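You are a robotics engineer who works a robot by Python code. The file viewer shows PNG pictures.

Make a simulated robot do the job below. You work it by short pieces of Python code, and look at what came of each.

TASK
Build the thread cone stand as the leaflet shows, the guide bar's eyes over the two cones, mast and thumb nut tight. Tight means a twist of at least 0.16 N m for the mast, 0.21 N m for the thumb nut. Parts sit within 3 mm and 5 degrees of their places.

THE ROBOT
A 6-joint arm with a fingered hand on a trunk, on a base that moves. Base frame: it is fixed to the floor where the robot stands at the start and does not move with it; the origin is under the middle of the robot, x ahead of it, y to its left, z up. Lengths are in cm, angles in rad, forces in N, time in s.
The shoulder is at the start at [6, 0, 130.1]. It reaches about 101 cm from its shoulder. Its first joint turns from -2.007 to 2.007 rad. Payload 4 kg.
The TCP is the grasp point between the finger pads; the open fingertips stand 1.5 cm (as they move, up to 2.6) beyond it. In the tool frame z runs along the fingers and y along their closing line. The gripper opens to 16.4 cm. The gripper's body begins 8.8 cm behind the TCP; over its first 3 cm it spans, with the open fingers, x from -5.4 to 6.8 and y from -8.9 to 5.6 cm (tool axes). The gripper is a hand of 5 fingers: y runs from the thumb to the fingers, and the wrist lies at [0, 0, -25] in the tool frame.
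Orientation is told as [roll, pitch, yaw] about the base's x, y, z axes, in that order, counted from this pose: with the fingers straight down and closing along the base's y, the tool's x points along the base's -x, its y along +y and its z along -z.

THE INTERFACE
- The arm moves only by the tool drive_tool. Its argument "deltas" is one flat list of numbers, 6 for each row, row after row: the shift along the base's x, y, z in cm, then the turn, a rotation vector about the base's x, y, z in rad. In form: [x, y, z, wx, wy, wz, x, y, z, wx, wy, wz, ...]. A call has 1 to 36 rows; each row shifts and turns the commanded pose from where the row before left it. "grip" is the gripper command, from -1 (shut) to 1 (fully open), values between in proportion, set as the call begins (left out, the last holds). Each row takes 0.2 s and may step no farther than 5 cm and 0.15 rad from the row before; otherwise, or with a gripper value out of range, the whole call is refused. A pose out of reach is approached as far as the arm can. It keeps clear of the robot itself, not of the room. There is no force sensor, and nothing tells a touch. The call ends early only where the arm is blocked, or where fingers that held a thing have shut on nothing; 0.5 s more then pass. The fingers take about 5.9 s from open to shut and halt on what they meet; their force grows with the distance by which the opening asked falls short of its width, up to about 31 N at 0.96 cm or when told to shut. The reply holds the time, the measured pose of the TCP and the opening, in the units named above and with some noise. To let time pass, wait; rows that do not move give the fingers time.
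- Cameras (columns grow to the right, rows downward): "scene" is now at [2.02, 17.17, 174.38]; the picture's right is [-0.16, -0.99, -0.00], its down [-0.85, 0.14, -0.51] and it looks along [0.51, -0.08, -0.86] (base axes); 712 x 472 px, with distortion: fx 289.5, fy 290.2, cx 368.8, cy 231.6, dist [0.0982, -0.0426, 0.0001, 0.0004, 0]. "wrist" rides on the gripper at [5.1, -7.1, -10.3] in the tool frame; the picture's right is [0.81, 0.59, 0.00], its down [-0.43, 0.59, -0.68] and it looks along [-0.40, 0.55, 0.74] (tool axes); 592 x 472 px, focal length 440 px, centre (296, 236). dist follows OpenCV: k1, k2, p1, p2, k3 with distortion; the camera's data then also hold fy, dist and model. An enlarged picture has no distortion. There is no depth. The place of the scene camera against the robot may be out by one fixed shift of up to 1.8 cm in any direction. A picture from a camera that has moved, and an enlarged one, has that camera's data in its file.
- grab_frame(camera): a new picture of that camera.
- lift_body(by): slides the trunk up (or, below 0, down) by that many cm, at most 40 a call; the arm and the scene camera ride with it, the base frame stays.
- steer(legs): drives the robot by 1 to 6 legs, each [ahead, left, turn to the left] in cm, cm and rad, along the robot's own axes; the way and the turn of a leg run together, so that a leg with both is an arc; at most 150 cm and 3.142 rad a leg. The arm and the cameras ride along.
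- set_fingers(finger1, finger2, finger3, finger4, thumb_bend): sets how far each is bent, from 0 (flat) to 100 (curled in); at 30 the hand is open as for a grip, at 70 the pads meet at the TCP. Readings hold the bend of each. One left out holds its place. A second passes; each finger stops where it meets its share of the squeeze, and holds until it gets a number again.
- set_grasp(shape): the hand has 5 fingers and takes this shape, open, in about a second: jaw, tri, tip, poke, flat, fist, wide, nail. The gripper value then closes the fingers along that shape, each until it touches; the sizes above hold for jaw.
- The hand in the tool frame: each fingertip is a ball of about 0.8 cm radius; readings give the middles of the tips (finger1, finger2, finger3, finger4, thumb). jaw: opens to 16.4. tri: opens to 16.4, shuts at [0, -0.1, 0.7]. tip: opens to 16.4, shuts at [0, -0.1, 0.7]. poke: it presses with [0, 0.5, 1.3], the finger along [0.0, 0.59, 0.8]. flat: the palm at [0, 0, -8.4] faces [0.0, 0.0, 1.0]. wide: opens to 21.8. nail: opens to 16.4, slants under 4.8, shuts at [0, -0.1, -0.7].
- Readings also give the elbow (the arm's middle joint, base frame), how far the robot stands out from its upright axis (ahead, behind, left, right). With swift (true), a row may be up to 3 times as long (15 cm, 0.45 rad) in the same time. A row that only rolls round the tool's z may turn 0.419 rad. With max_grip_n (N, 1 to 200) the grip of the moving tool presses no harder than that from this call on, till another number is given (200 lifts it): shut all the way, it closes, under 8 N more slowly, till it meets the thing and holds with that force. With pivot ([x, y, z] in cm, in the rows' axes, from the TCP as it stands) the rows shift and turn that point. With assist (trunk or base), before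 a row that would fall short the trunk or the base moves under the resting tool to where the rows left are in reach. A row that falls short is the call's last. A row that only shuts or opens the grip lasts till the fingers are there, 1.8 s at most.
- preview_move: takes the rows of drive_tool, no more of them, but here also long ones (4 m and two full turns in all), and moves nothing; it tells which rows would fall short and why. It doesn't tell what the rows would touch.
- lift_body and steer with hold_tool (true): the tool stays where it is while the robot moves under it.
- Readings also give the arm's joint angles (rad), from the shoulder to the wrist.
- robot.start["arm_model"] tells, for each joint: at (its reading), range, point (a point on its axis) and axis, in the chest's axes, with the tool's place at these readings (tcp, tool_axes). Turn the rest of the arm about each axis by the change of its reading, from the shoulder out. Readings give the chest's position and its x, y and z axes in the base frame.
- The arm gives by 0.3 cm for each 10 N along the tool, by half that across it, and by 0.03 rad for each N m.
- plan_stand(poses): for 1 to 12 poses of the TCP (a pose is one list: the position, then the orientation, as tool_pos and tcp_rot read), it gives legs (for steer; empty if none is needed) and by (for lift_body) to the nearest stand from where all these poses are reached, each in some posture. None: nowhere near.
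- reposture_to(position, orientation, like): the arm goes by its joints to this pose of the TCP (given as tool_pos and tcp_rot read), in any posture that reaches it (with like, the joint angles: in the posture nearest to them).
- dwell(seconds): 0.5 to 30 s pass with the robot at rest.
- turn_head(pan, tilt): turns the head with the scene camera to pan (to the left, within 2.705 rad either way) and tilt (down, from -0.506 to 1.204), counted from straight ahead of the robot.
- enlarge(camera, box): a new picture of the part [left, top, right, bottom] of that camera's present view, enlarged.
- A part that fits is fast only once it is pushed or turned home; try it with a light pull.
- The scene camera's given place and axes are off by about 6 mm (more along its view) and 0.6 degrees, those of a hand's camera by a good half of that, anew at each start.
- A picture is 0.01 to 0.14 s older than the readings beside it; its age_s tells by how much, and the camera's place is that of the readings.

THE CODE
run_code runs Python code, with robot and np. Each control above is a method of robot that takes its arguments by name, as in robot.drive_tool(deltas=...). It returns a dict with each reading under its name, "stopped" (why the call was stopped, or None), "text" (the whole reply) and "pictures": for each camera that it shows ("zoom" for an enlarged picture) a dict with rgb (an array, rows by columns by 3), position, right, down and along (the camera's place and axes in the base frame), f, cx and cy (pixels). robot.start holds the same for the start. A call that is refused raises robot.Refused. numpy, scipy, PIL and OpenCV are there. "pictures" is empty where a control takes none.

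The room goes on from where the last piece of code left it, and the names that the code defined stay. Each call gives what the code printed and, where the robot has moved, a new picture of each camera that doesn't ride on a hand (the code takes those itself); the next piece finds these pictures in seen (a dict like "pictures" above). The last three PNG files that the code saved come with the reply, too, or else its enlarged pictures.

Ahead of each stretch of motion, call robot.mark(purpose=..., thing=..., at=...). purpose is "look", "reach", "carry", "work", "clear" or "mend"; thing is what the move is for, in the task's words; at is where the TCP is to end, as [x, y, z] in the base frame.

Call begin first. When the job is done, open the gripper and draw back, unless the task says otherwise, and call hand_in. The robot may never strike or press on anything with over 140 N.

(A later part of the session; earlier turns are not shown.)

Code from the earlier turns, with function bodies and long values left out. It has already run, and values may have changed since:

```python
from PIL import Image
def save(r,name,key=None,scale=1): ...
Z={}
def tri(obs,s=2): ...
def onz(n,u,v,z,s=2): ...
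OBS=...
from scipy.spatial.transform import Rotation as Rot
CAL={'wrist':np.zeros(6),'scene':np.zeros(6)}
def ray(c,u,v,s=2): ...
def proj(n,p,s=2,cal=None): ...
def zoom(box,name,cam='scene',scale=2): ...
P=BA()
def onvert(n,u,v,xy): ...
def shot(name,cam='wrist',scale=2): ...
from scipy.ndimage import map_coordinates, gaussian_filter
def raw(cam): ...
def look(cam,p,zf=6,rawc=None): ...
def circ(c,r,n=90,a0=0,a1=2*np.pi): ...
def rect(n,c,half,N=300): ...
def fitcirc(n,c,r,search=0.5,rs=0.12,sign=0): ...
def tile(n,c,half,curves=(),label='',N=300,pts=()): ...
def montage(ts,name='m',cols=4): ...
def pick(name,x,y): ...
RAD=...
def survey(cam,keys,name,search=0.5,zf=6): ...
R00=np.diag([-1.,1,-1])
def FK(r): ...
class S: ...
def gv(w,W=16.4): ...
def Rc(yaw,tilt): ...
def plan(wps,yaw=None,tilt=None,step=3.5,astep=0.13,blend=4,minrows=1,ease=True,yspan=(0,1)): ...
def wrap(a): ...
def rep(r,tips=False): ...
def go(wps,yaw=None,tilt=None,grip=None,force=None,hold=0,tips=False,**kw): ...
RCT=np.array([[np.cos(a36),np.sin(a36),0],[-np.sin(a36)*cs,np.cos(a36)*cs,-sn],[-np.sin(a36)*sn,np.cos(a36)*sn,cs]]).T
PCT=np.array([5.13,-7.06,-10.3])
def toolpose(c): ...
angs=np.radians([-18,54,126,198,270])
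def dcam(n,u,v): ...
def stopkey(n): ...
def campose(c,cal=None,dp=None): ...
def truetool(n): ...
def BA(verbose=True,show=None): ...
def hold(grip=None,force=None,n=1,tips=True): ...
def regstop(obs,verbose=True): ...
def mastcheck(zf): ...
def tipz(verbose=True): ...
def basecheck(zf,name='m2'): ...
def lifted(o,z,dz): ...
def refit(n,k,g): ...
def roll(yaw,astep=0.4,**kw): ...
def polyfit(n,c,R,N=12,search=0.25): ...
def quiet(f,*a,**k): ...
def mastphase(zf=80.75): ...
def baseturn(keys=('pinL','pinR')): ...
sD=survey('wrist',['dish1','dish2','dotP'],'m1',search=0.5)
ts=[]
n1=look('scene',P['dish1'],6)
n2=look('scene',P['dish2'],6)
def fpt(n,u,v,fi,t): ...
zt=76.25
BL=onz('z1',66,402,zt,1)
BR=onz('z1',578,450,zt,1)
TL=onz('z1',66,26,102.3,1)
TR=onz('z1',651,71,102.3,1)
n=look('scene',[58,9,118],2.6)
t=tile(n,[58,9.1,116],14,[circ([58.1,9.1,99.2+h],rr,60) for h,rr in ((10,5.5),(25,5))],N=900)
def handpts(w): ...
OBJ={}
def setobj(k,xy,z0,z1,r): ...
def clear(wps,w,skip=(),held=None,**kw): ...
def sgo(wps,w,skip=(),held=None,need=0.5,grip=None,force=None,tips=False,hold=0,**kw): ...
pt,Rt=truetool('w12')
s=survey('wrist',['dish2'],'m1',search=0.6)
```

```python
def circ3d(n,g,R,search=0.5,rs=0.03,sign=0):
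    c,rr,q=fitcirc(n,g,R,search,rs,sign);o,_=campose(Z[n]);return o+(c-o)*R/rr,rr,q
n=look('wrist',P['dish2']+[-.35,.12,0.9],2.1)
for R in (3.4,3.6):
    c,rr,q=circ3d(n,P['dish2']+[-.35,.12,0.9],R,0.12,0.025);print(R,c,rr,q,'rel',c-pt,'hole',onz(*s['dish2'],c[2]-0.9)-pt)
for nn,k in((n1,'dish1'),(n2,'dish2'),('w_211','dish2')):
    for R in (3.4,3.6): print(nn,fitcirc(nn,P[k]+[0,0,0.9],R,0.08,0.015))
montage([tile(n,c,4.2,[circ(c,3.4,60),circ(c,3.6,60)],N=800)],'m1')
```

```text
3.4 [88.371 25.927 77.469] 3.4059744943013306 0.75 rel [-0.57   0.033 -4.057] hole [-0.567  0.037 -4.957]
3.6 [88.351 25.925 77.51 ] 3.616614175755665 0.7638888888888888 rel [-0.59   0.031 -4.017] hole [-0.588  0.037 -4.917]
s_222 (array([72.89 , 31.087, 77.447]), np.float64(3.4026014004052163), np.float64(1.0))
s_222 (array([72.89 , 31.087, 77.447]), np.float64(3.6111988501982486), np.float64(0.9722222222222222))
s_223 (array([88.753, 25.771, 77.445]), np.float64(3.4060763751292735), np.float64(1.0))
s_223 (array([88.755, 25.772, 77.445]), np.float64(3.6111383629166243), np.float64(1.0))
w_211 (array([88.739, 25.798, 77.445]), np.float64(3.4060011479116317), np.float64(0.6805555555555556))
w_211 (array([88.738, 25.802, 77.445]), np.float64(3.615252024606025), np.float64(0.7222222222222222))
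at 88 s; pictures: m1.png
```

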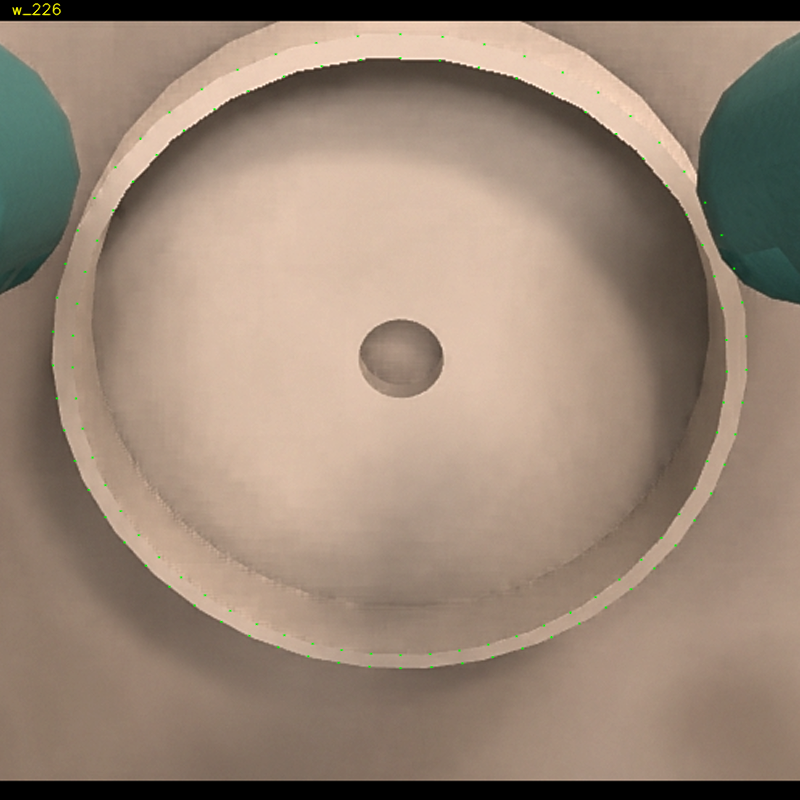

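```python
def dishrel(guess=None,name='m1'):
    rc=raw('wrist');pt,Rt=truetool(rc);g=pt+[0,0,-0.4] if guess is None else np.array(guess)
    n=look('wrist',g,1.6,rc);c,rr,q=circ3d(n,g,3.406,0.5,0.03)
    n2=look('wrist',c-[0,0,.9],5,rc);h,r2,q2=fitcirc(n2,c-[0,0,.9],0.465,0.4,0.06)
    print('rim rel',c-pt,round(rr,3),round(q,2),'hole rel',h-pt,round(r2,3),round(q2,2),'tool-cmd',pt-S.pos)
    montage([tile(n,c,4.6,[circ(c,3.4,60)],N=600),tile(n2,h,1.2,[circ(h,r2,30)],N=600)],name);return h,pt,n2
r=go([[88.18,25.84,79.8],[88.18,25.84,77.8]],step=1.3,blend=1);dishrel()
hold(-1,force=8);dishrel()
```

```text
t 89.6 stop None | cmd [88.18 25.84 77.8 ] -0.934 | read-cmd [ 0.08  0.04 -0.04] [-0.001, 0.005] -0.002 | fk-cmd [0.189 0.229 0.1  ] [-0.001  0.006] -0.0018 | w 8.59 q7 -0.356 trunk 16.1
rim rel [ 0.227 -0.083 -0.34 ] 3.426 0.79 hole rel [ 0.23  -0.077 -1.24 ] 0.468 1.0 tool-cmd [-0.006  0.108 -0.056]
t 91.2 stop None | cmd [88.18 25.84 77.8 ] -0.934 | read-cmd [ 0.1   0.02 -0.02] [0.001, 0.005] -0.002 | fk-cmd [0.189 0.228 0.069] [-0.     0.005] -0.0018 | w 6.47 q7 -0.356 trunk 16.1
  bend [55.0, 54.0, 53.0, 54.0, 55.0] tips [[3.79, -1.21, 0.61], [2.46, 3.31, 0.64], [-2.55, 3.42, 0.62], [-3.91, -1.14, 0.5], [0.01, -4.01, 0.65]]
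rim rel [ 0.052  0.034 -0.312] 3.435 0.58 hole rel [ 0.052  0.044 -1.212] 0.468 1.0 tool-cmd [ 0.01   0.09  -0.041]
at 91 s; pictures: scene, m1.png
```

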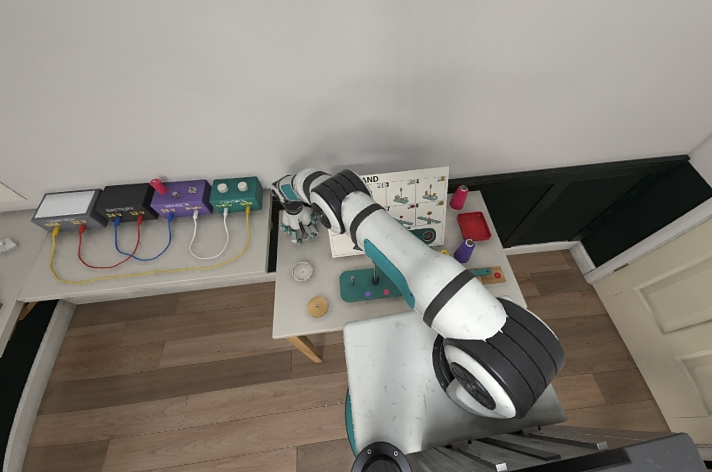

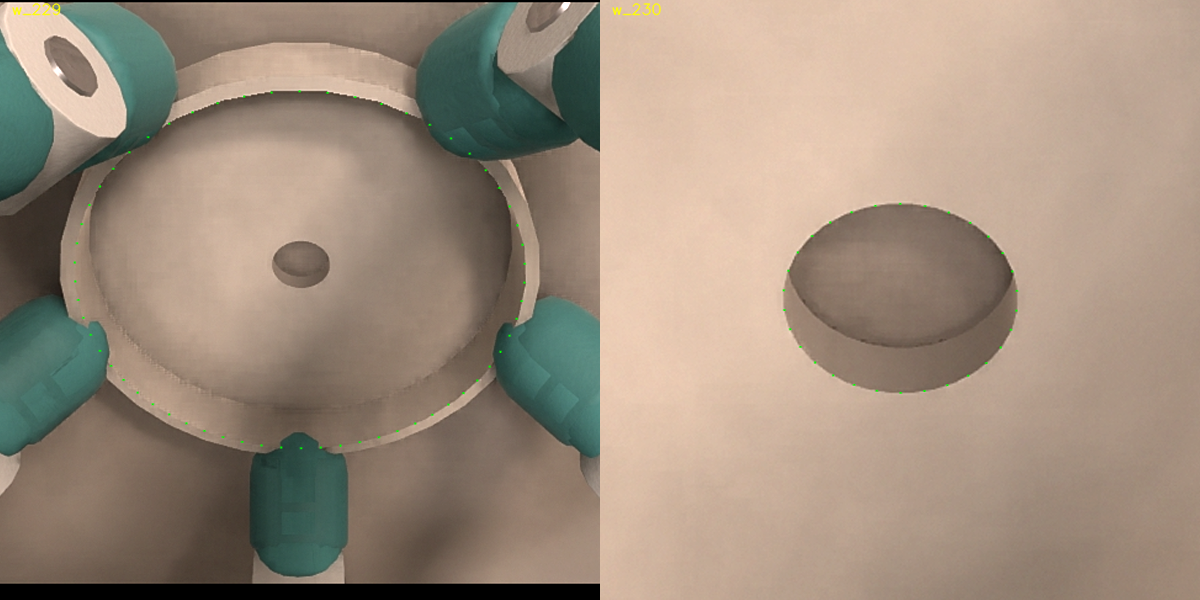

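```python
DISH=np.array([[3.1*np.cos(a),3.1*np.sin(a),0.95,0.6] for a in np.linspace(0,6.28,20)]+[[0,0,1.0,0.55],[1.5,0,1.0,0.55],[-1.5,0,1.0,0.55],[0,1.5,1.0,0.55],[0,-1.5,1.0,0.55]])
robot.mark(purpose='carry',thing='dish',at=[60.3,16.5,79.3])
r=sgo([[88.18,25.84,86],[72,26,90.5],[60.3,16.45,89.5],[60.3,16.45,87.4]],7.0,skip=('dish2',),held=DISH,need=0.4,blend=[5,8,2],step=3.0,tips=True)
shot('w13');h,pt,n=dishrel();print(h-P['pinL'])
n=look('scene',h,6);montage([tile(n,h,7,[circ(h+[0,0,.9],3.4,60),circ(h+[0,0,.9],3.61,60)],N=800,pts=[P['pinL']])],'m2')
```

```text
16 rows; clearances {'rod': (2.4, 15), 'knob': (1.7, 15), 'pinL': (0.7, 15), 'leaflet': (1.4, 5)}
t 94.8 stop None | cmd [60.3  16.45 87.4 ] -0.934 | read-cmd [ 0.11 -0.04  0.06] [-0.004, -0.002] -0.008 | fk-cmd [0.122 0.284 0.213] [-0.004 -0.001] -0.0095 | w 6.47 q7 -0.368 trunk 16.1
  bend [55.0, 54.0, 53.0, 54.0, 55.0] tips [[3.79, -1.21, 0.61], [2.38, 3.34, 0.58], [-2.47, 3.47, 0.66], [-3.91, -1.14, 0.5], [0.01, -4.01, 0.65]]
rim rel [ 0.065  0.029 -0.321] 3.432 0.6 hole rel [ 0.069  0.036 -1.221] 0.468 0.99 tool-cmd [0.173 0.161 0.031]
[0.196 0.078 1.042]
at 95 s; pictures: scene, w13.png, m1.png, m2.png
```

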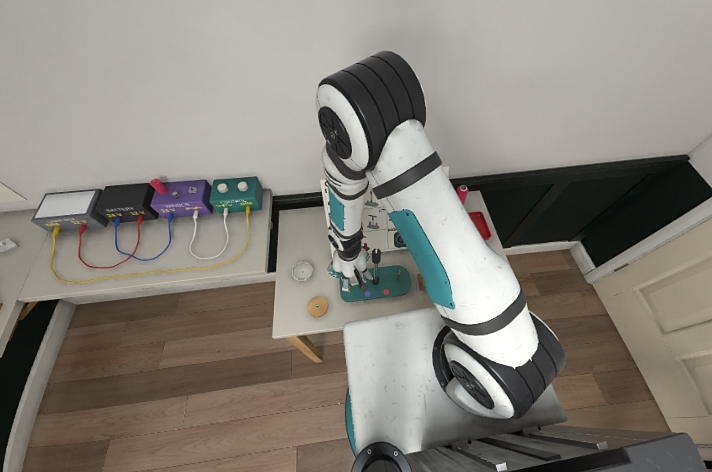

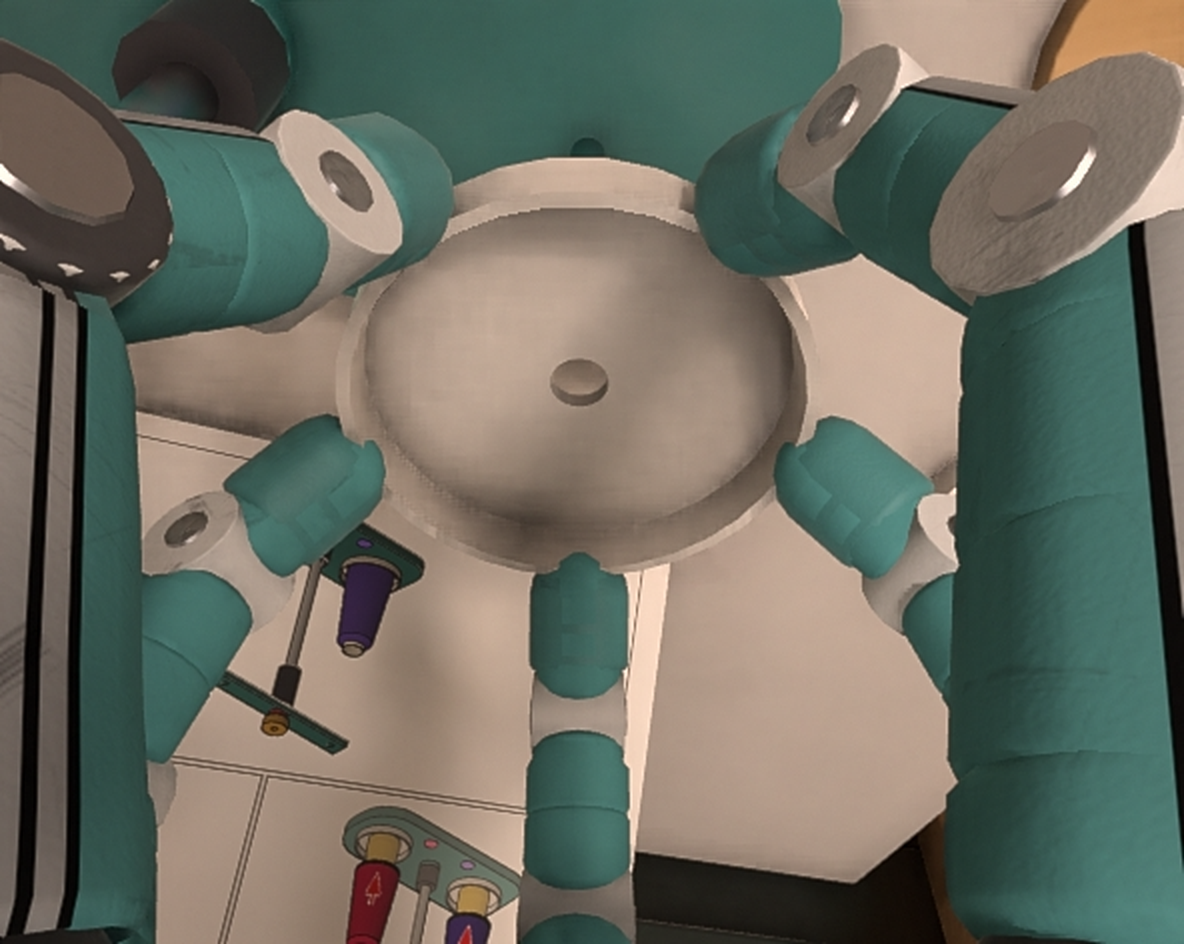

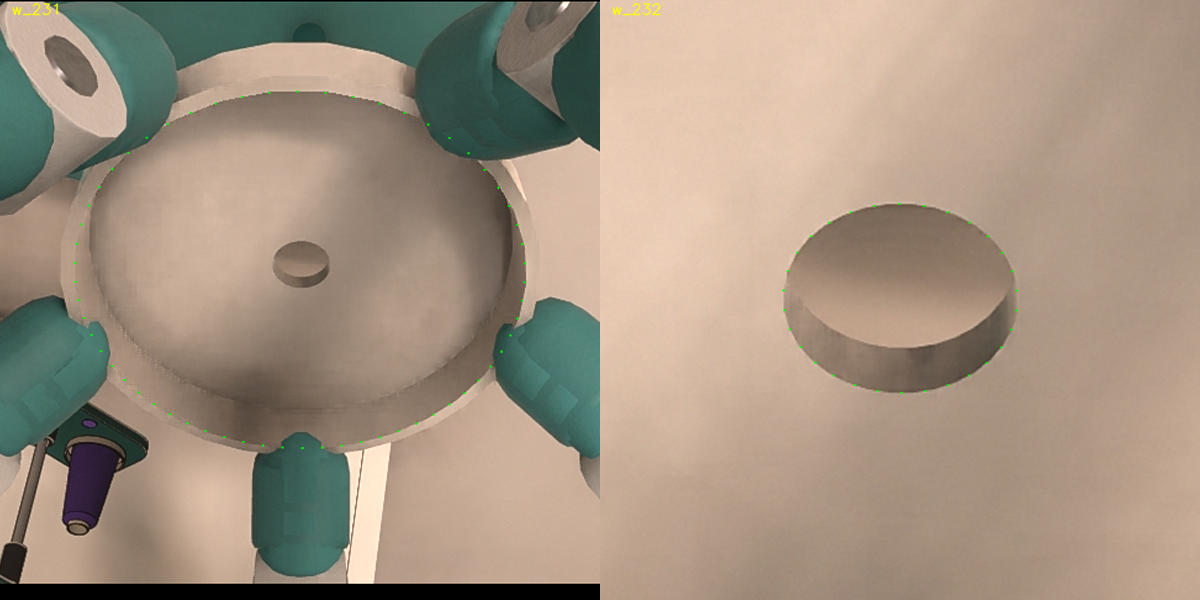

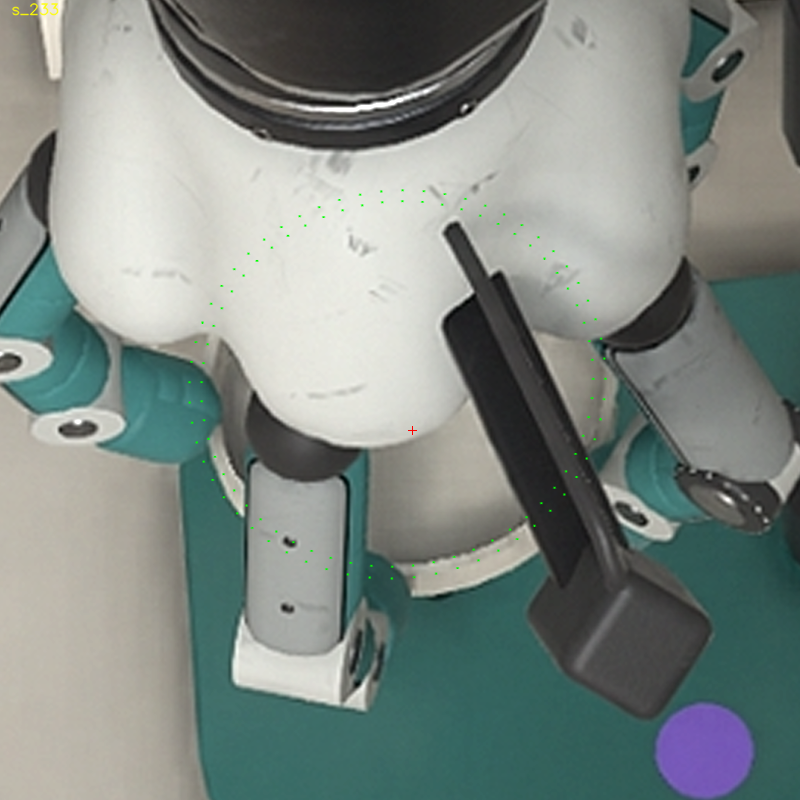

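```python
P['foot']=np.array([*P['stud'][:2],80.66]);P['rootL']=np.array([*P['pinL'][:2],77.67]);P['rootR']=np.array([*P['pinR'][:2],77.67]);RAD.update(rootL=0.4,rootR=0.4)
def fitarc(n,c,r,search=0.3,arc=None,sign=0):
    """known radius, level circle, optionally only the arc (mid azimuth, half width) in world angles"""
    c=np.array(c,float);half=r+search+0.15;o,R=campose(Z[n]);res=max(np.linalg.norm(c-o)/Z[n]['f']/2,half/250);N=int(2*half/res);res=2*half/N
    im=gaussian_filter(np.sqrt(rect(n,c,half,N).astype(float)+10),(1.5,1.5,0));gi,gj=np.gradient(im,axis=(0,1));gX,gY=-gi,-gj
    t=np.linspace(0,2*np.pi,120,endpoint=False) if arc is None else arc[0]+np.linspace(-arc[1],arc[1],60)
    Sx=np.arange(-search,search+1e-6,res/2);DX,DY=np.meshgrid(Sx,Sx,indexing='ij');acc=0;cap=np.percentile(np.sqrt((gi**2+gj**2).sum(2)),95)
    for a in t:
        d=gX*np.cos(a)+gY*np.sin(a);g=np.linalg.norm(d,axis=2)
        if sign:g=g*(np.sign(d.sum(2))==sign)
        g=cap*np.log1p(g/cap);acc=acc+map_coordinates(g,[(half-(DX+r*np.cos(a)))/res-.5,(half-(DY+r*np.sin(a)))/res-.5],order=1)
    k=np.unravel_index(acc.argmax(),acc.shape);return c+[DX[k],DY[k],0]
def towards(n,p): o,_=campose(Z[n]);return np.arctan2(o[1]-p[1],o[0]-p[0])
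s=survey('wrist',['foot'],'m1',search=0.4)
nr=look('wrist',P['rootL'],6);c=fitarc(nr,P['rootL'],0.4,0.3,(towards(nr,P['rootL']),1.4),sign=1);print('root',c-P['rootL'])
c2=fitarc(n,h+[0,0,.9],3.405,0.3,(towards(n,h),1.7),sign=1);print('scene rim - pin',c2-P['pinL']);baseturn(('dotP','dotR'))
montage([tile(nr,c,1,[circ(c,.4,24)],N=500),tile(s['foot'][0],P['foot'],2,[circ(onz(*s['foot'],80.66),1.28,30)],N=500),tile(n,c2,4.5,[circ(c2,3.405,60)],N=500)],'m1')
```

```text
foot w_234 [-0.062  0.031  0.   ] 1.128 0.17
root [0.037 0.162 0.   ]
scene rim - pin [ 0.168 -0.14   1.942]
base turn 0.08 [ 0.02  -0.042  0.   ]
at 95 s; pictures: m2.png, m1.png
```

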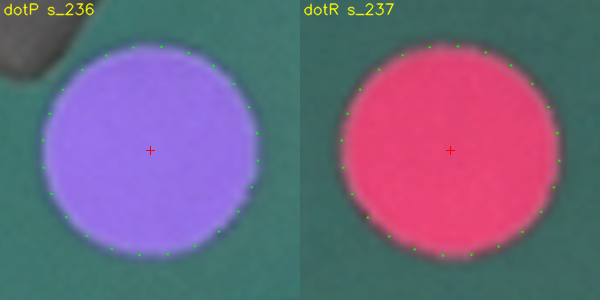

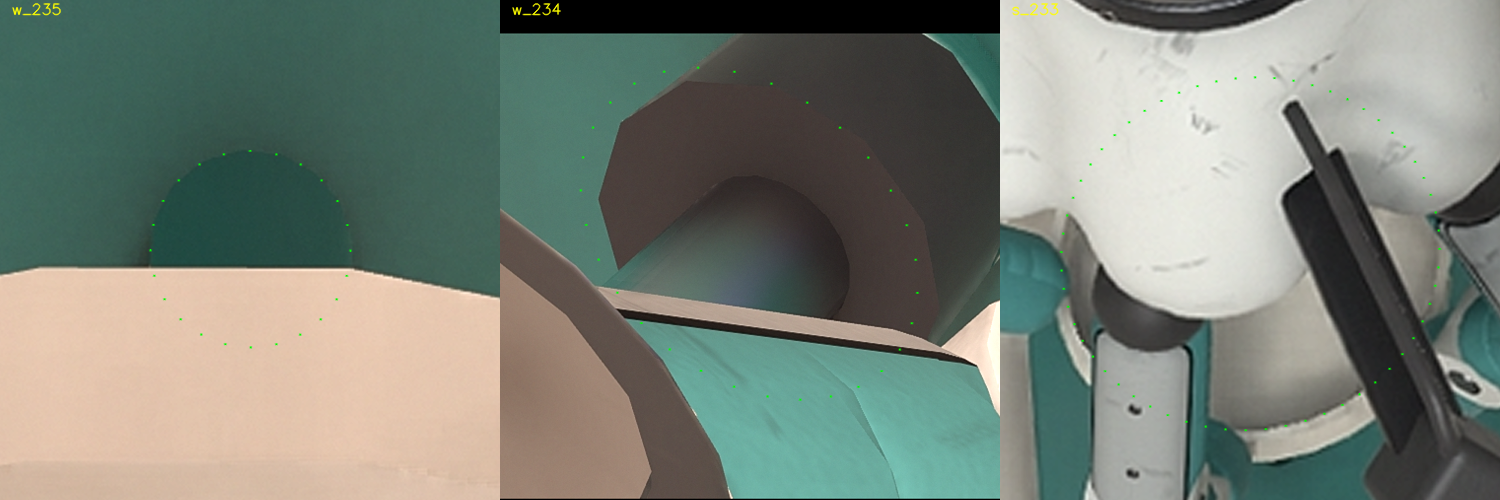

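```python
r=go([[60.145,16.54,86.95],[60.145,16.54,86.1]],step=0.5,blend=0.2);h,pt,n=dishrel()
```

```text
t 95.9 stop None | cmd [60.145 16.54  86.1  ] -0.934 | read-cmd [0.065 0.13  0.07 ] [-0.004, -0.002] -0.008 | fk-cmd [0.12  0.346 0.258] [-0.005 -0.   ] -0.0085 | w 6.47 q7 -0.363 trunk 16.1
rim rel [ 0.064  0.028 -0.318] 3.433 0.61 hole rel [ 0.067  0.036 -1.218] 0.467 1.0 tool-cmd [0.131 0.189 0.164]
at 96 s; pictures: scene, m1.png
```

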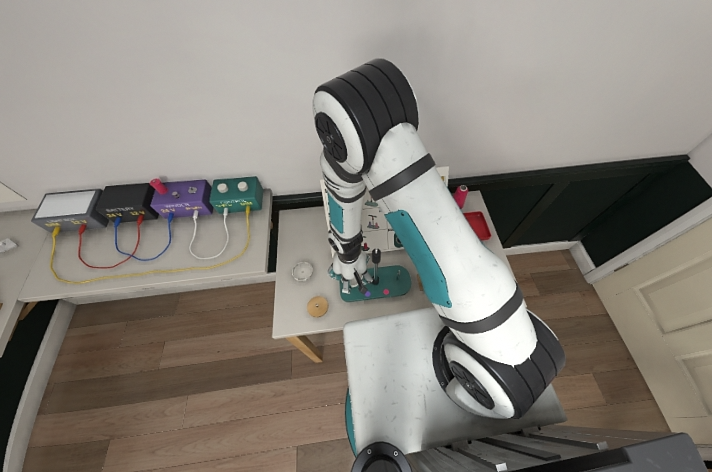

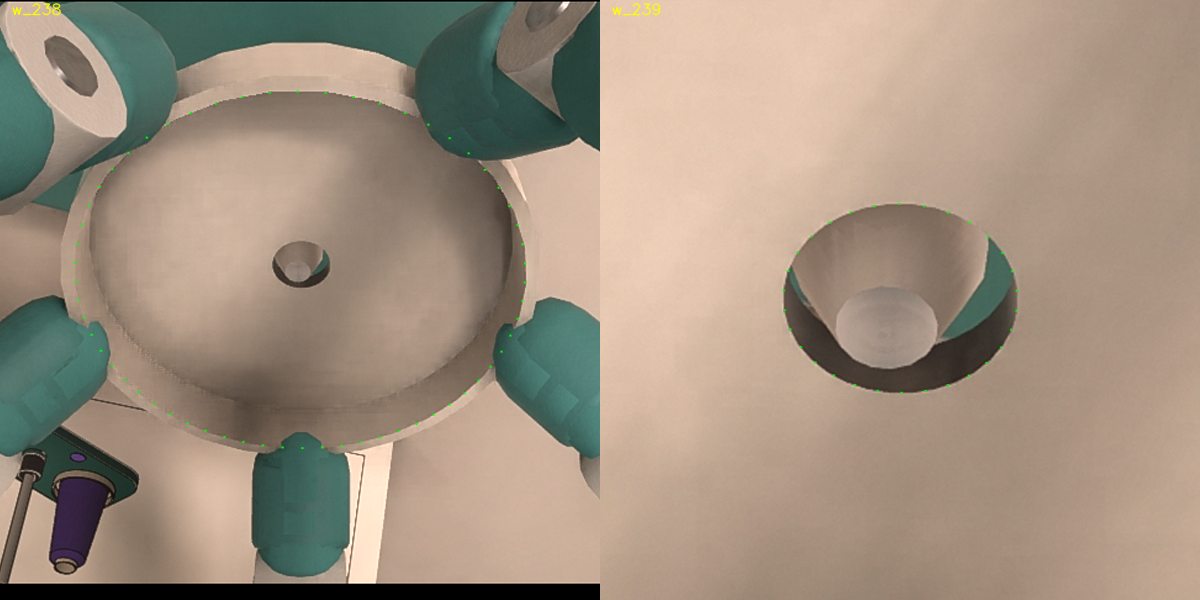

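```python
r=sgo([[60.16,16.5,79.1]],7.0,skip=('dish2','pinL'),step=1.3,tips=True);h,pt,n=dishrel();print(h)
```

```text
8 rows; clearances {'rod': (2.2, 7), 'knob': (1.7, 0), 'foot': (1.9, 7)}
t 97.8 stop None | cmd [60.16 16.5  79.1 ] -0.934 | read-cmd [-0.05  0.07  0.12] [-0.004, -0.002] -0.008 | fk-cmd [0.023 0.401 0.268] [-0.005 -0.001] -0.0096 | w 6.48 q7 -0.347 trunk 16.1
  bend [55.0, 54.0, 53.0, 54.0, 55.0] tips [[3.69, -1.2, 0.65], [2.38, 3.34, 0.58], [-2.47, 3.47, 0.66], [-3.91, -1.14, 0.5], [0.01, -4.01, 0.65]]
rim rel [ 0.078  0.028 -0.318] 3.433 0.68 hole rel [ 0.081  0.034 -1.218] 0.468 0.58 tool-cmd [-0.083  0.199  0.116]
[60.158 16.733 77.998]
at 98 s; pictures: scene, m1.png
```

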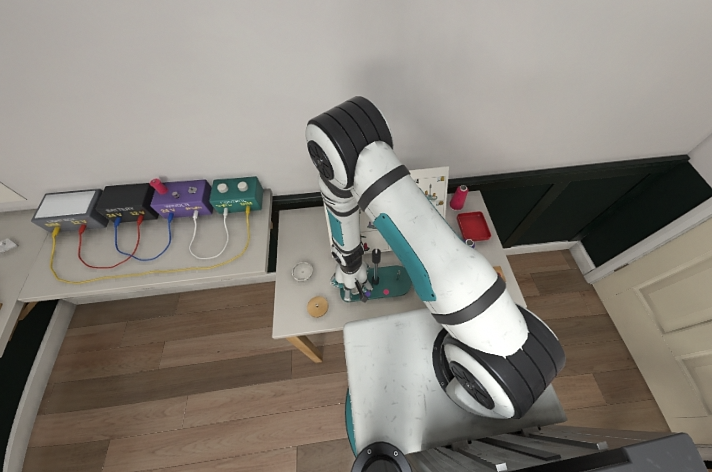

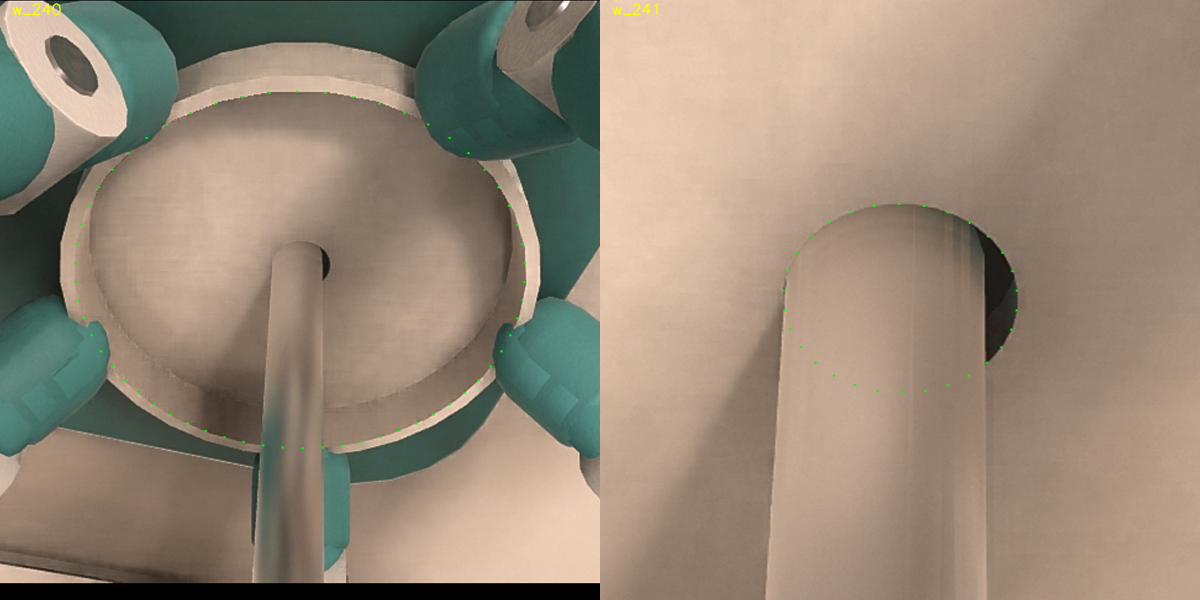

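```python
robot.mark(purpose='clear',thing='dish',at=[60.2,16.5,88])
hold(gv(8.6))
setobj('dish2',P['pinL'],77.67,78.87,3.6)
robot.mark(purpose='reach',thing='dish',at=[72.8,31.1,77.8])
r=sgo([[60.2,16.6,90.5],[72.75,31.05,90.5],[72.75,31.05,80.6]],8.6,need=0.3,yaw=0.1,yspan=(0.25,0.95),blend=[4,7],step=3.2,tips=True)
h,pt,n=dishrel(P['dish1']+[0,0,.9])
```

```text
t 99.2 stop None | cmd [60.16 16.5  79.1 ] -0.934 | read-cmd [-0.09  0.08  0.14] [-0.004, -0.002] -0.008 | fk-cmd [-0.151  0.38   0.262] [-0.007  0.001] -0.0074 | w 8.5 q7 -0.353 trunk 16.1
  bend [49.0, 49.0, 49.0, 49.0, 49.0] tips [[4.69, -1.54, 0.73], [2.95, 4.07, 0.62], [-2.99, 4.23, 0.56], [-4.81, -1.53, 0.62], [0.03, -5.06, 0.73]]
14 rows; clearances {'rod': (2.3, 0), 'knob': (1.7, 2), 'foot': (1.9, 0), 'pinL': (2.7, 0), 'dish1': (2.1, 13), 'dish2': (0.5, 0)}
t 102.4 stop None | cmd [72.75 31.05 80.6 ] 0.1 | read-cmd [0.29 0.1  0.02] [-0.002, 0.0] -0.003 | fk-cmd [0.086 0.12  0.14 ] [-0.002 -0.002] -0.0026 | w 8.49 q7 -1.208 trunk 16.1
  bend [49.0, 49.0, 49.0, 49.0, 49.0] tips [[4.85, -1.57, 0.73], [2.95, 4.07, 0.62], [-3.08, 4.21, 0.71], [-4.81, -1.53, 0.62], [0.03, -5.06, 0.73]]
rim rel [-0.215 -0.077 -3.253] 3.411 0.81 hole rel [-0.221 -0.066 -4.153] 0.468 0.99 tool-cmd [0.082 0.054 0.118]
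at 102 s; pictures: scene, m1.png
```

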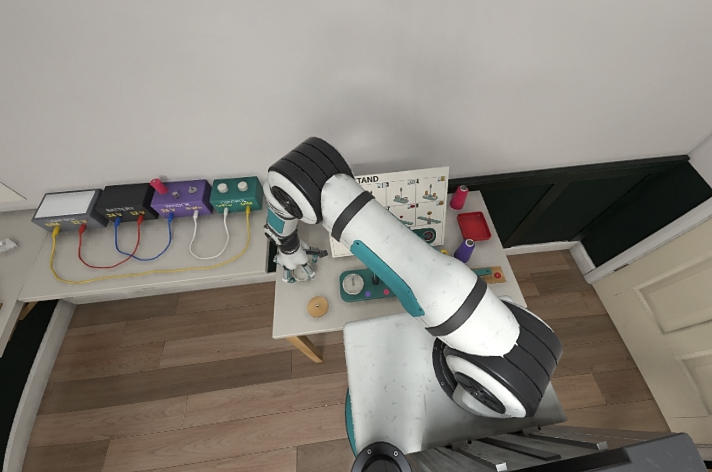

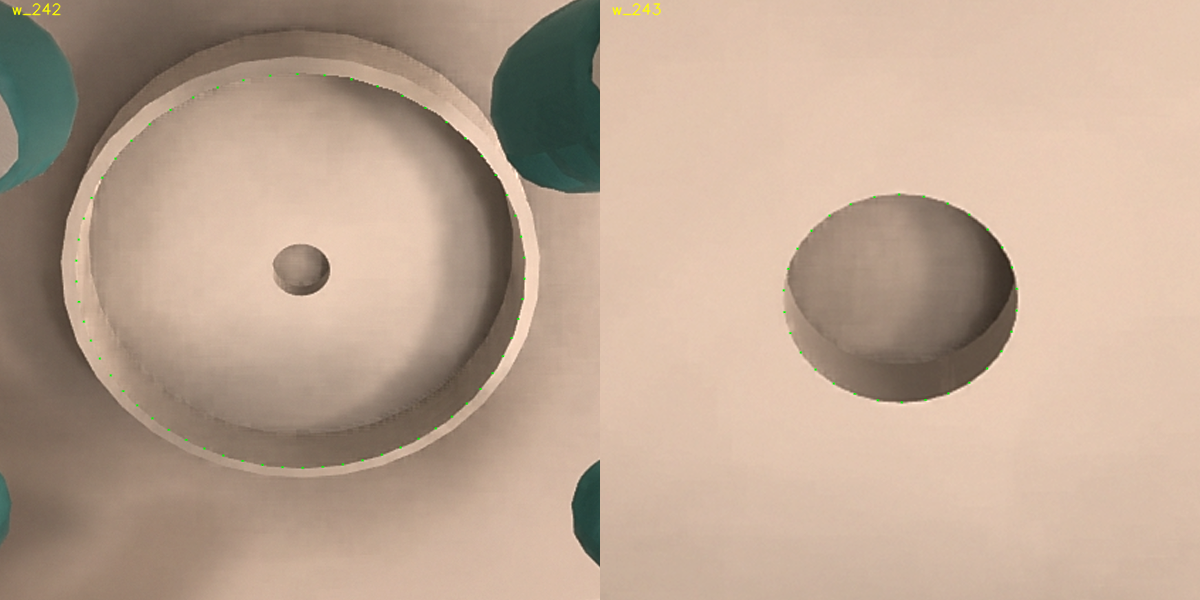

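```python
r=go([[72.63,30.98,77.72]],step=1.3)
hold(-1,force=8);dishrel()
ll=(P['pinL']-P['pinR']);ll[2]=0;ll/=np.linalg.norm(ll);nn=np.array([ll[1],-ll[0],0]);O=np.array([*P['stud'][:2],0])
def T(n,l,z): return O+n*nn+l*ll+[0,0,z]
print(ll,np.degrees(np.arctan2(ll[1],ll[0])))
tg=P['pinR']+[0,-0.05,2.2]
W=[[72.63,30.98,88],T(11,8,92.5),T(11,-8,92.5),T(2,-11.5,90.5),tg+[0,0,2],tg];KW=dict(yaw=0.951,yspan=(0.08,0.5),blend=[6,7,6,4,1.5],step=3.2)
clear(W,7.0,('dish1',),DISH,**KW)
```

```text
t 103.7 stop None | cmd [72.63 30.98 77.72] 0.1 | read-cmd [0.06 0.   0.08] [-0.002, 0.0] -0.005 | fk-cmd [-0.009  0.08   0.066] [-0.002 -0.002] -0.0046 | w 8.49 q7 -1.206 trunk 16.1
t 105.0 stop None | cmd [72.63 30.98 77.72] 0.1 | read-cmd [ 0.03 -0.03  0.05] [-0.002, 0.0] -0.005 | fk-cmd [-0.008  0.075  0.032] [-0.002 -0.003] -0.0026 | w 6.52 q7 -1.208 trunk 16.1
  bend [54.0, 54.0, 54.0, 54.0, 55.0] tips [[3.76, -1.36, 0.52], [2.41, 3.41, 0.63], [-2.47, 3.33, 0.58], [-3.9, -1.25, 0.67], [0.04, -3.9, 0.58]]
rim rel [-0.058  0.033 -0.152] 3.489 0.79 hole rel [-0.062  0.04  -1.052] 0.468 0.99 tool-cmd [ 0.02   0.052 -0.039]
[0.301 0.954 0.   ] 72.48255262134956
20 rows; clearances {'rod': (2.5, 11), 'knob': (1.8, 11), 'pinR': (0.6, 19), 'leaflet': (3.9, 9)}
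at 105 s; pictures: scene, m1.png
```

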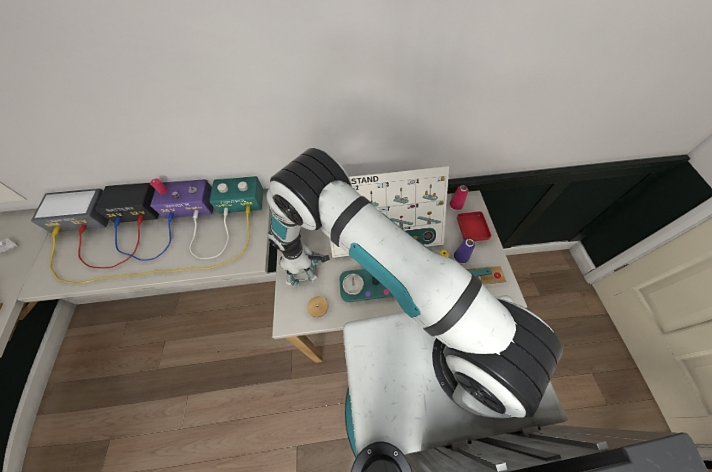

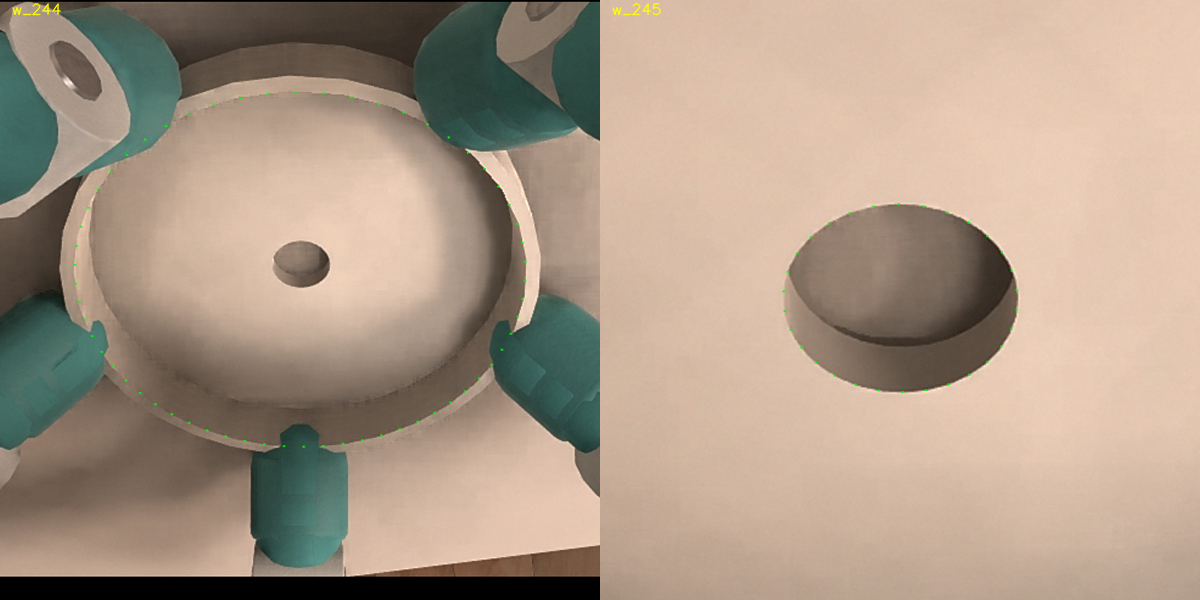

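```python
robot.mark(purpose='carry',thing='dish',at=[55.6,1.6,79.1])
W=[[72.63,30.98,88],T(12,8,92.5),T(12,-8,92.5),T(2,-12,90.5),tg+[0,0,2],tg]
r=sgo(W,7.0,('dish1',),DISH,need=0.4,**KW)
shot('w13');h,pt,n=dishrel();print('hole-pin',h-P['pinR'])
n=look('scene',h,6)
nr=look('wrist',P['rootR'],6);c=fitarc(nr,P['rootR'],0.4,0.4,(towards(nr,P['rootR']),1.4),sign=1);print('root',c-P['rootR'],'hole-root',h-c)
c2=fitarc(n,h+[0,0,.9],3.405,0.4,(towards(n,h),1.7),sign=1);print('scene rim - pin',c2-P['pinR']);baseturn(('dotP','dotR'))
montage([tile(nr,c,1,[circ(c,.4,24)],N=500),tile(n,c2,5.5,[circ(c2,3.405,60)],N=500)],'m2')
```

```text
20 rows; clearances {'rod': (2.6, 18), 'knob': (1.9, 18), 'pinR': (0.6, 19), 'leaflet': (3.1, 11)}
t 109.5 stop None | cmd [55.63   1.577 87.379] 0.951 | read-cmd [0.09  0.123 0.141] [0.001, 0.001] -0.004 | fk-cmd [0.054 0.172 0.144] [0.001 0.003] -0.0025 | w 6.49 q7 -2.665 trunk 16.1
rim rel [-0.068 -0.054 -0.128] 3.497 0.69 hole rel [-0.076 -0.05  -1.028] 0.468 0.94 tool-cmd [-0.036  0.14   0.077]
hole-pin [-0.112  0.04   1.249]
root [-0.018  0.086  0.   ] hole-root [-0.094 -0.047  8.758]
scene rim - pin [-0.092 -0.062  2.149]
base turn -0.09 [ 0.018 -0.032  0.   ]
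at 109 s; pictures: scene, w13.png, m1.png, m2.png
```

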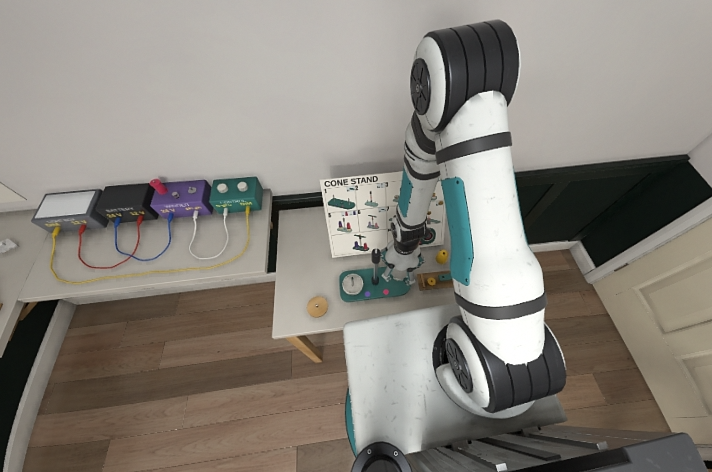

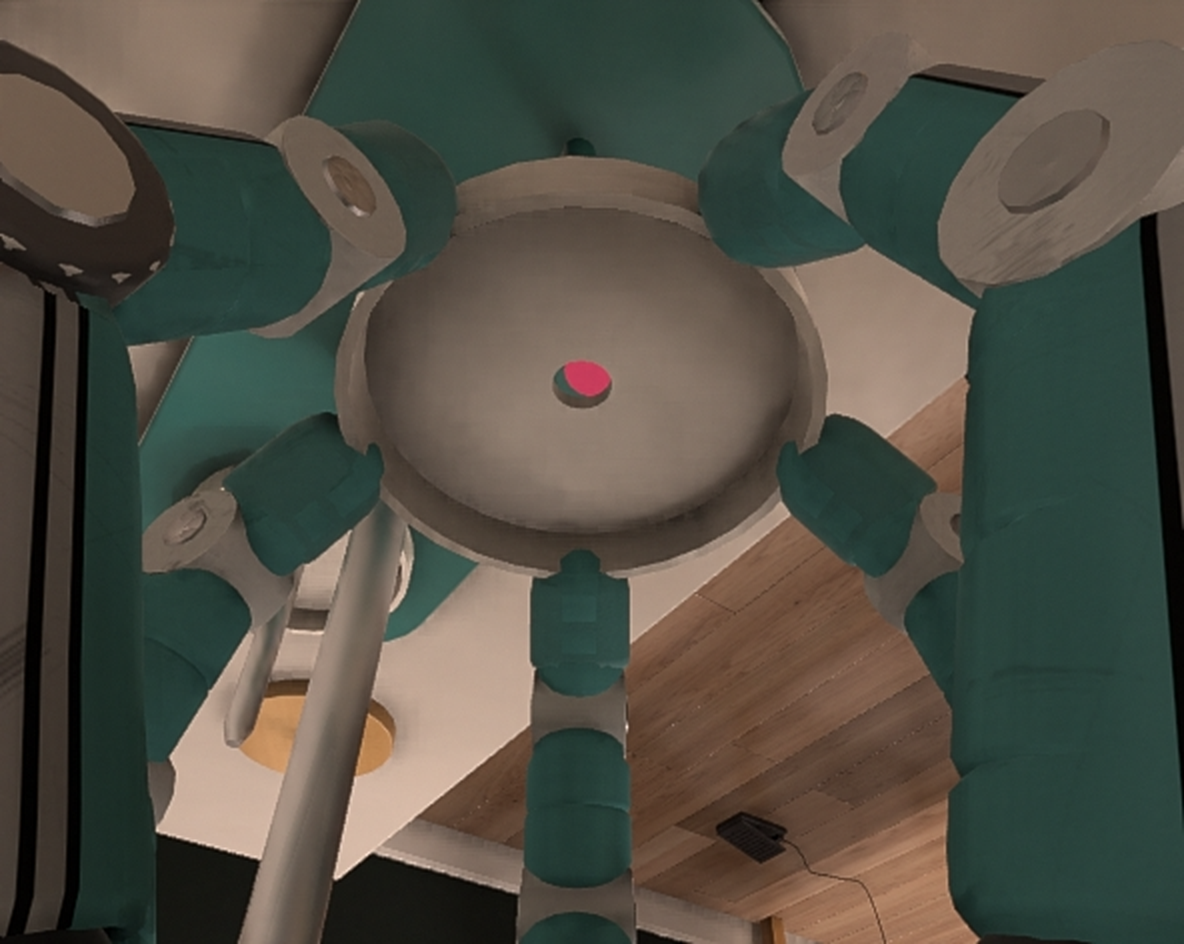

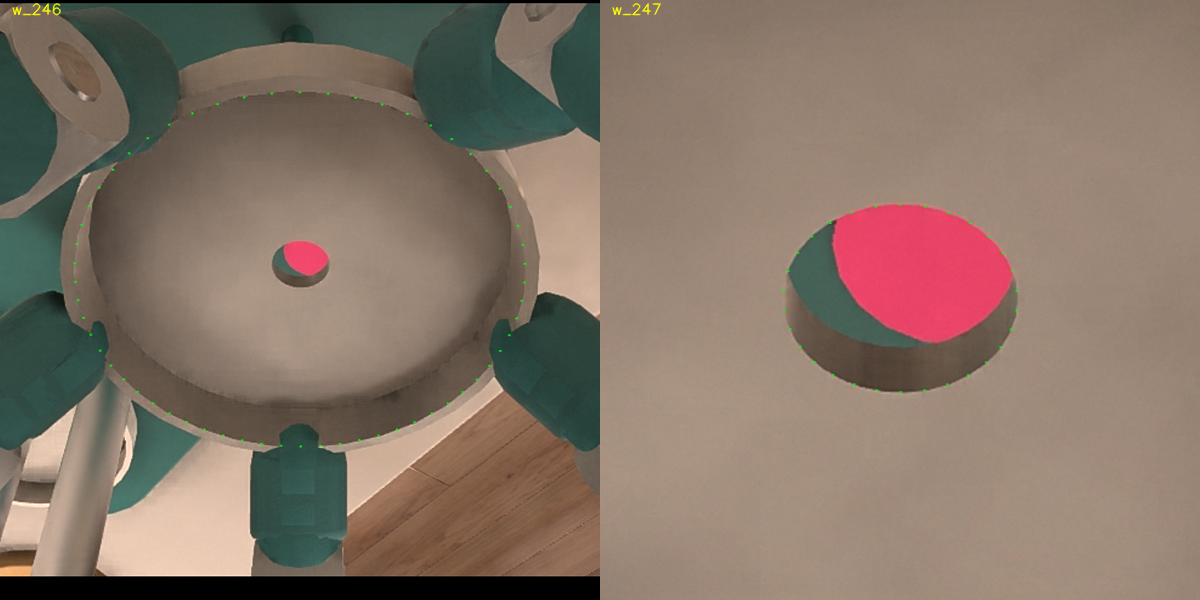

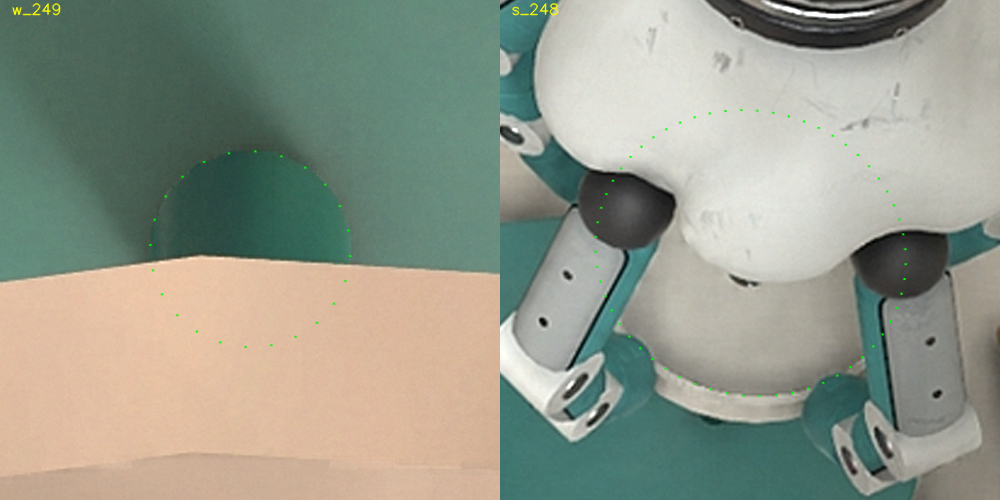

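```python
r=go([[55.74,1.58,86.9],[55.74,1.58,85.9]],step=0.6,blend=0.2);h,pt,n=dishrel()
```

```text
t 111.1 stop None | cmd [55.74  1.58 85.9 ] 0.951 | read-cmd [-0.04 -0.03  0.16] [0.001, 0.001] -0.004 | fk-cmd [-0.005  0.171  0.198] [-0.     0.001] -0.0034 | w 6.56 q7 -2.656 trunk 16.1
rim rel [-0.065 -0.025 -0.133] 3.496 0.67 hole rel [-0.074 -0.022 -1.033] 0.468 0.99 tool-cmd [-0.137  0.003  0.066]
at 111 s; pictures: scene, m1.png
```

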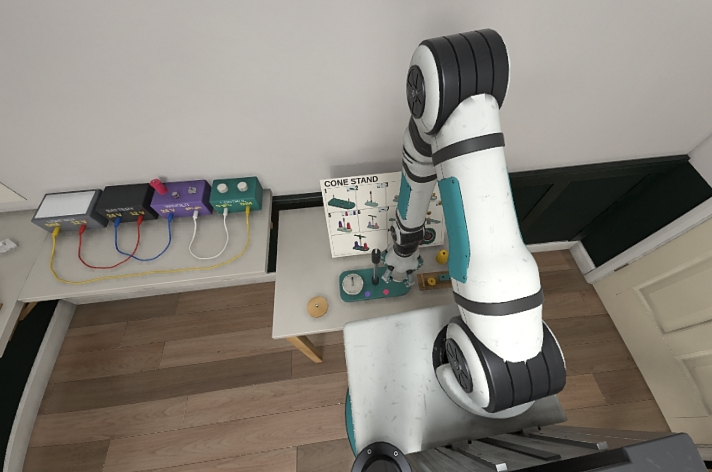

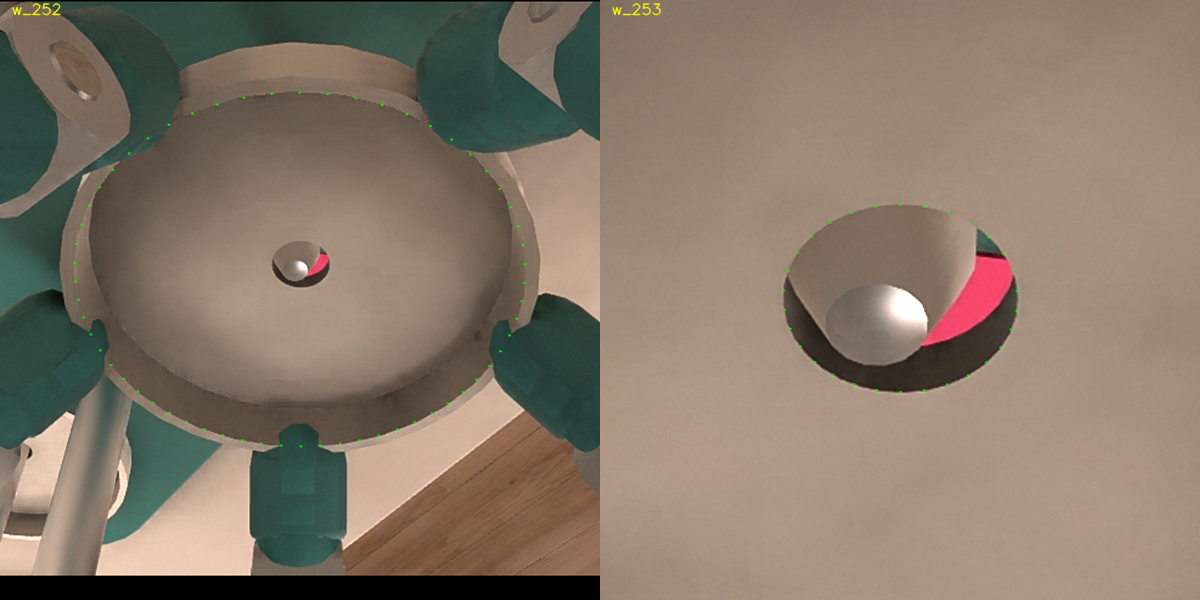

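```python
r=sgo([[55.86,1.6,85.2],[55.88,1.58,79.1]],7.0,skip=('dish1','pinR'),step=1.3,blend=0.3);h,pt,n=dishrel();print(h)
robot.mark(purpose='clear',thing='dish',at=[55.9,1.6,88])
hold(gv(8.3));setobj('dish1',P['pinR'],77.67,78.87,3.6)
def prof(k,pr): return [circ([*P[k][:2],zt+z],rr,40) for z,rr in pr]
yp=[(0,2.1),(4.2,1.7),(4.8,1.3)];cp=[(0,2.9),(9.6,1.9),(10.4,1.4),(11,1.25)]
montage([tile('wa',P['y1']-[0,0,2.4],3.6,prof('y1',yp),N=500),tile('wb',P['y2']-[0,0,2.4],3.6,prof('y2',yp),N=500),tile('p3',P['y2']-[0,0,2.4],3.6,prof('y2',yp),N=500),
tile('w1',P['purple']-[0,0,5.5],7,prof('purple',cp),N=500),tile('p3',P['purple']-[0,0,5.5],7,prof('purple',cp),N=500),tile('p4',P['pink']-[0,0,5.5],7,prof('pink',cp),N=500)],'m2',3)
```

```text
8 rows; clearances {'rod': (2.3, 7), 'knob': (1.7, 1), 'foot': (1.9, 7)}
t 113.0 stop None | cmd [55.88  1.58 79.1 ] 0.951 | read-cmd [-0.09  0.1  -0.05] [0.001, 0.001] -0.004 | fk-cmd [-0.097  0.153  0.017] [-0.     0.002] -0.0024 | w 6.52 q7 -2.683 trunk 16.1
rim rel [-0.077 -0.025 -0.148] 3.49 0.65 hole rel [-0.08  -0.016 -1.048] 0.472 0.6 tool-cmd [-0.093  0.112 -0.065]
[55.707  1.676 77.987]
t 114.3 stop None | cmd [55.88  1.58 79.1 ] 0.951 | read-cmd [-0.14  0.09 -0.04] [0.001, 0.003] -0.004 | fk-cmd [-0.164  0.149  0.021] [0.001 0.003] -0.0024 | w 8.28 q7 -2.688 trunk 16.1
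  bend [50.0, 50.0, 50.0, 50.0, 50.0] tips [[4.66, -1.46, 0.62], [2.92, 3.98, 0.73], [-2.87, 3.98, 0.58], [-4.63, -1.46, 0.58], [-0.03, -4.92, 0.62]]
at 114 s; pictures: scene, m1.png, m2.png
```

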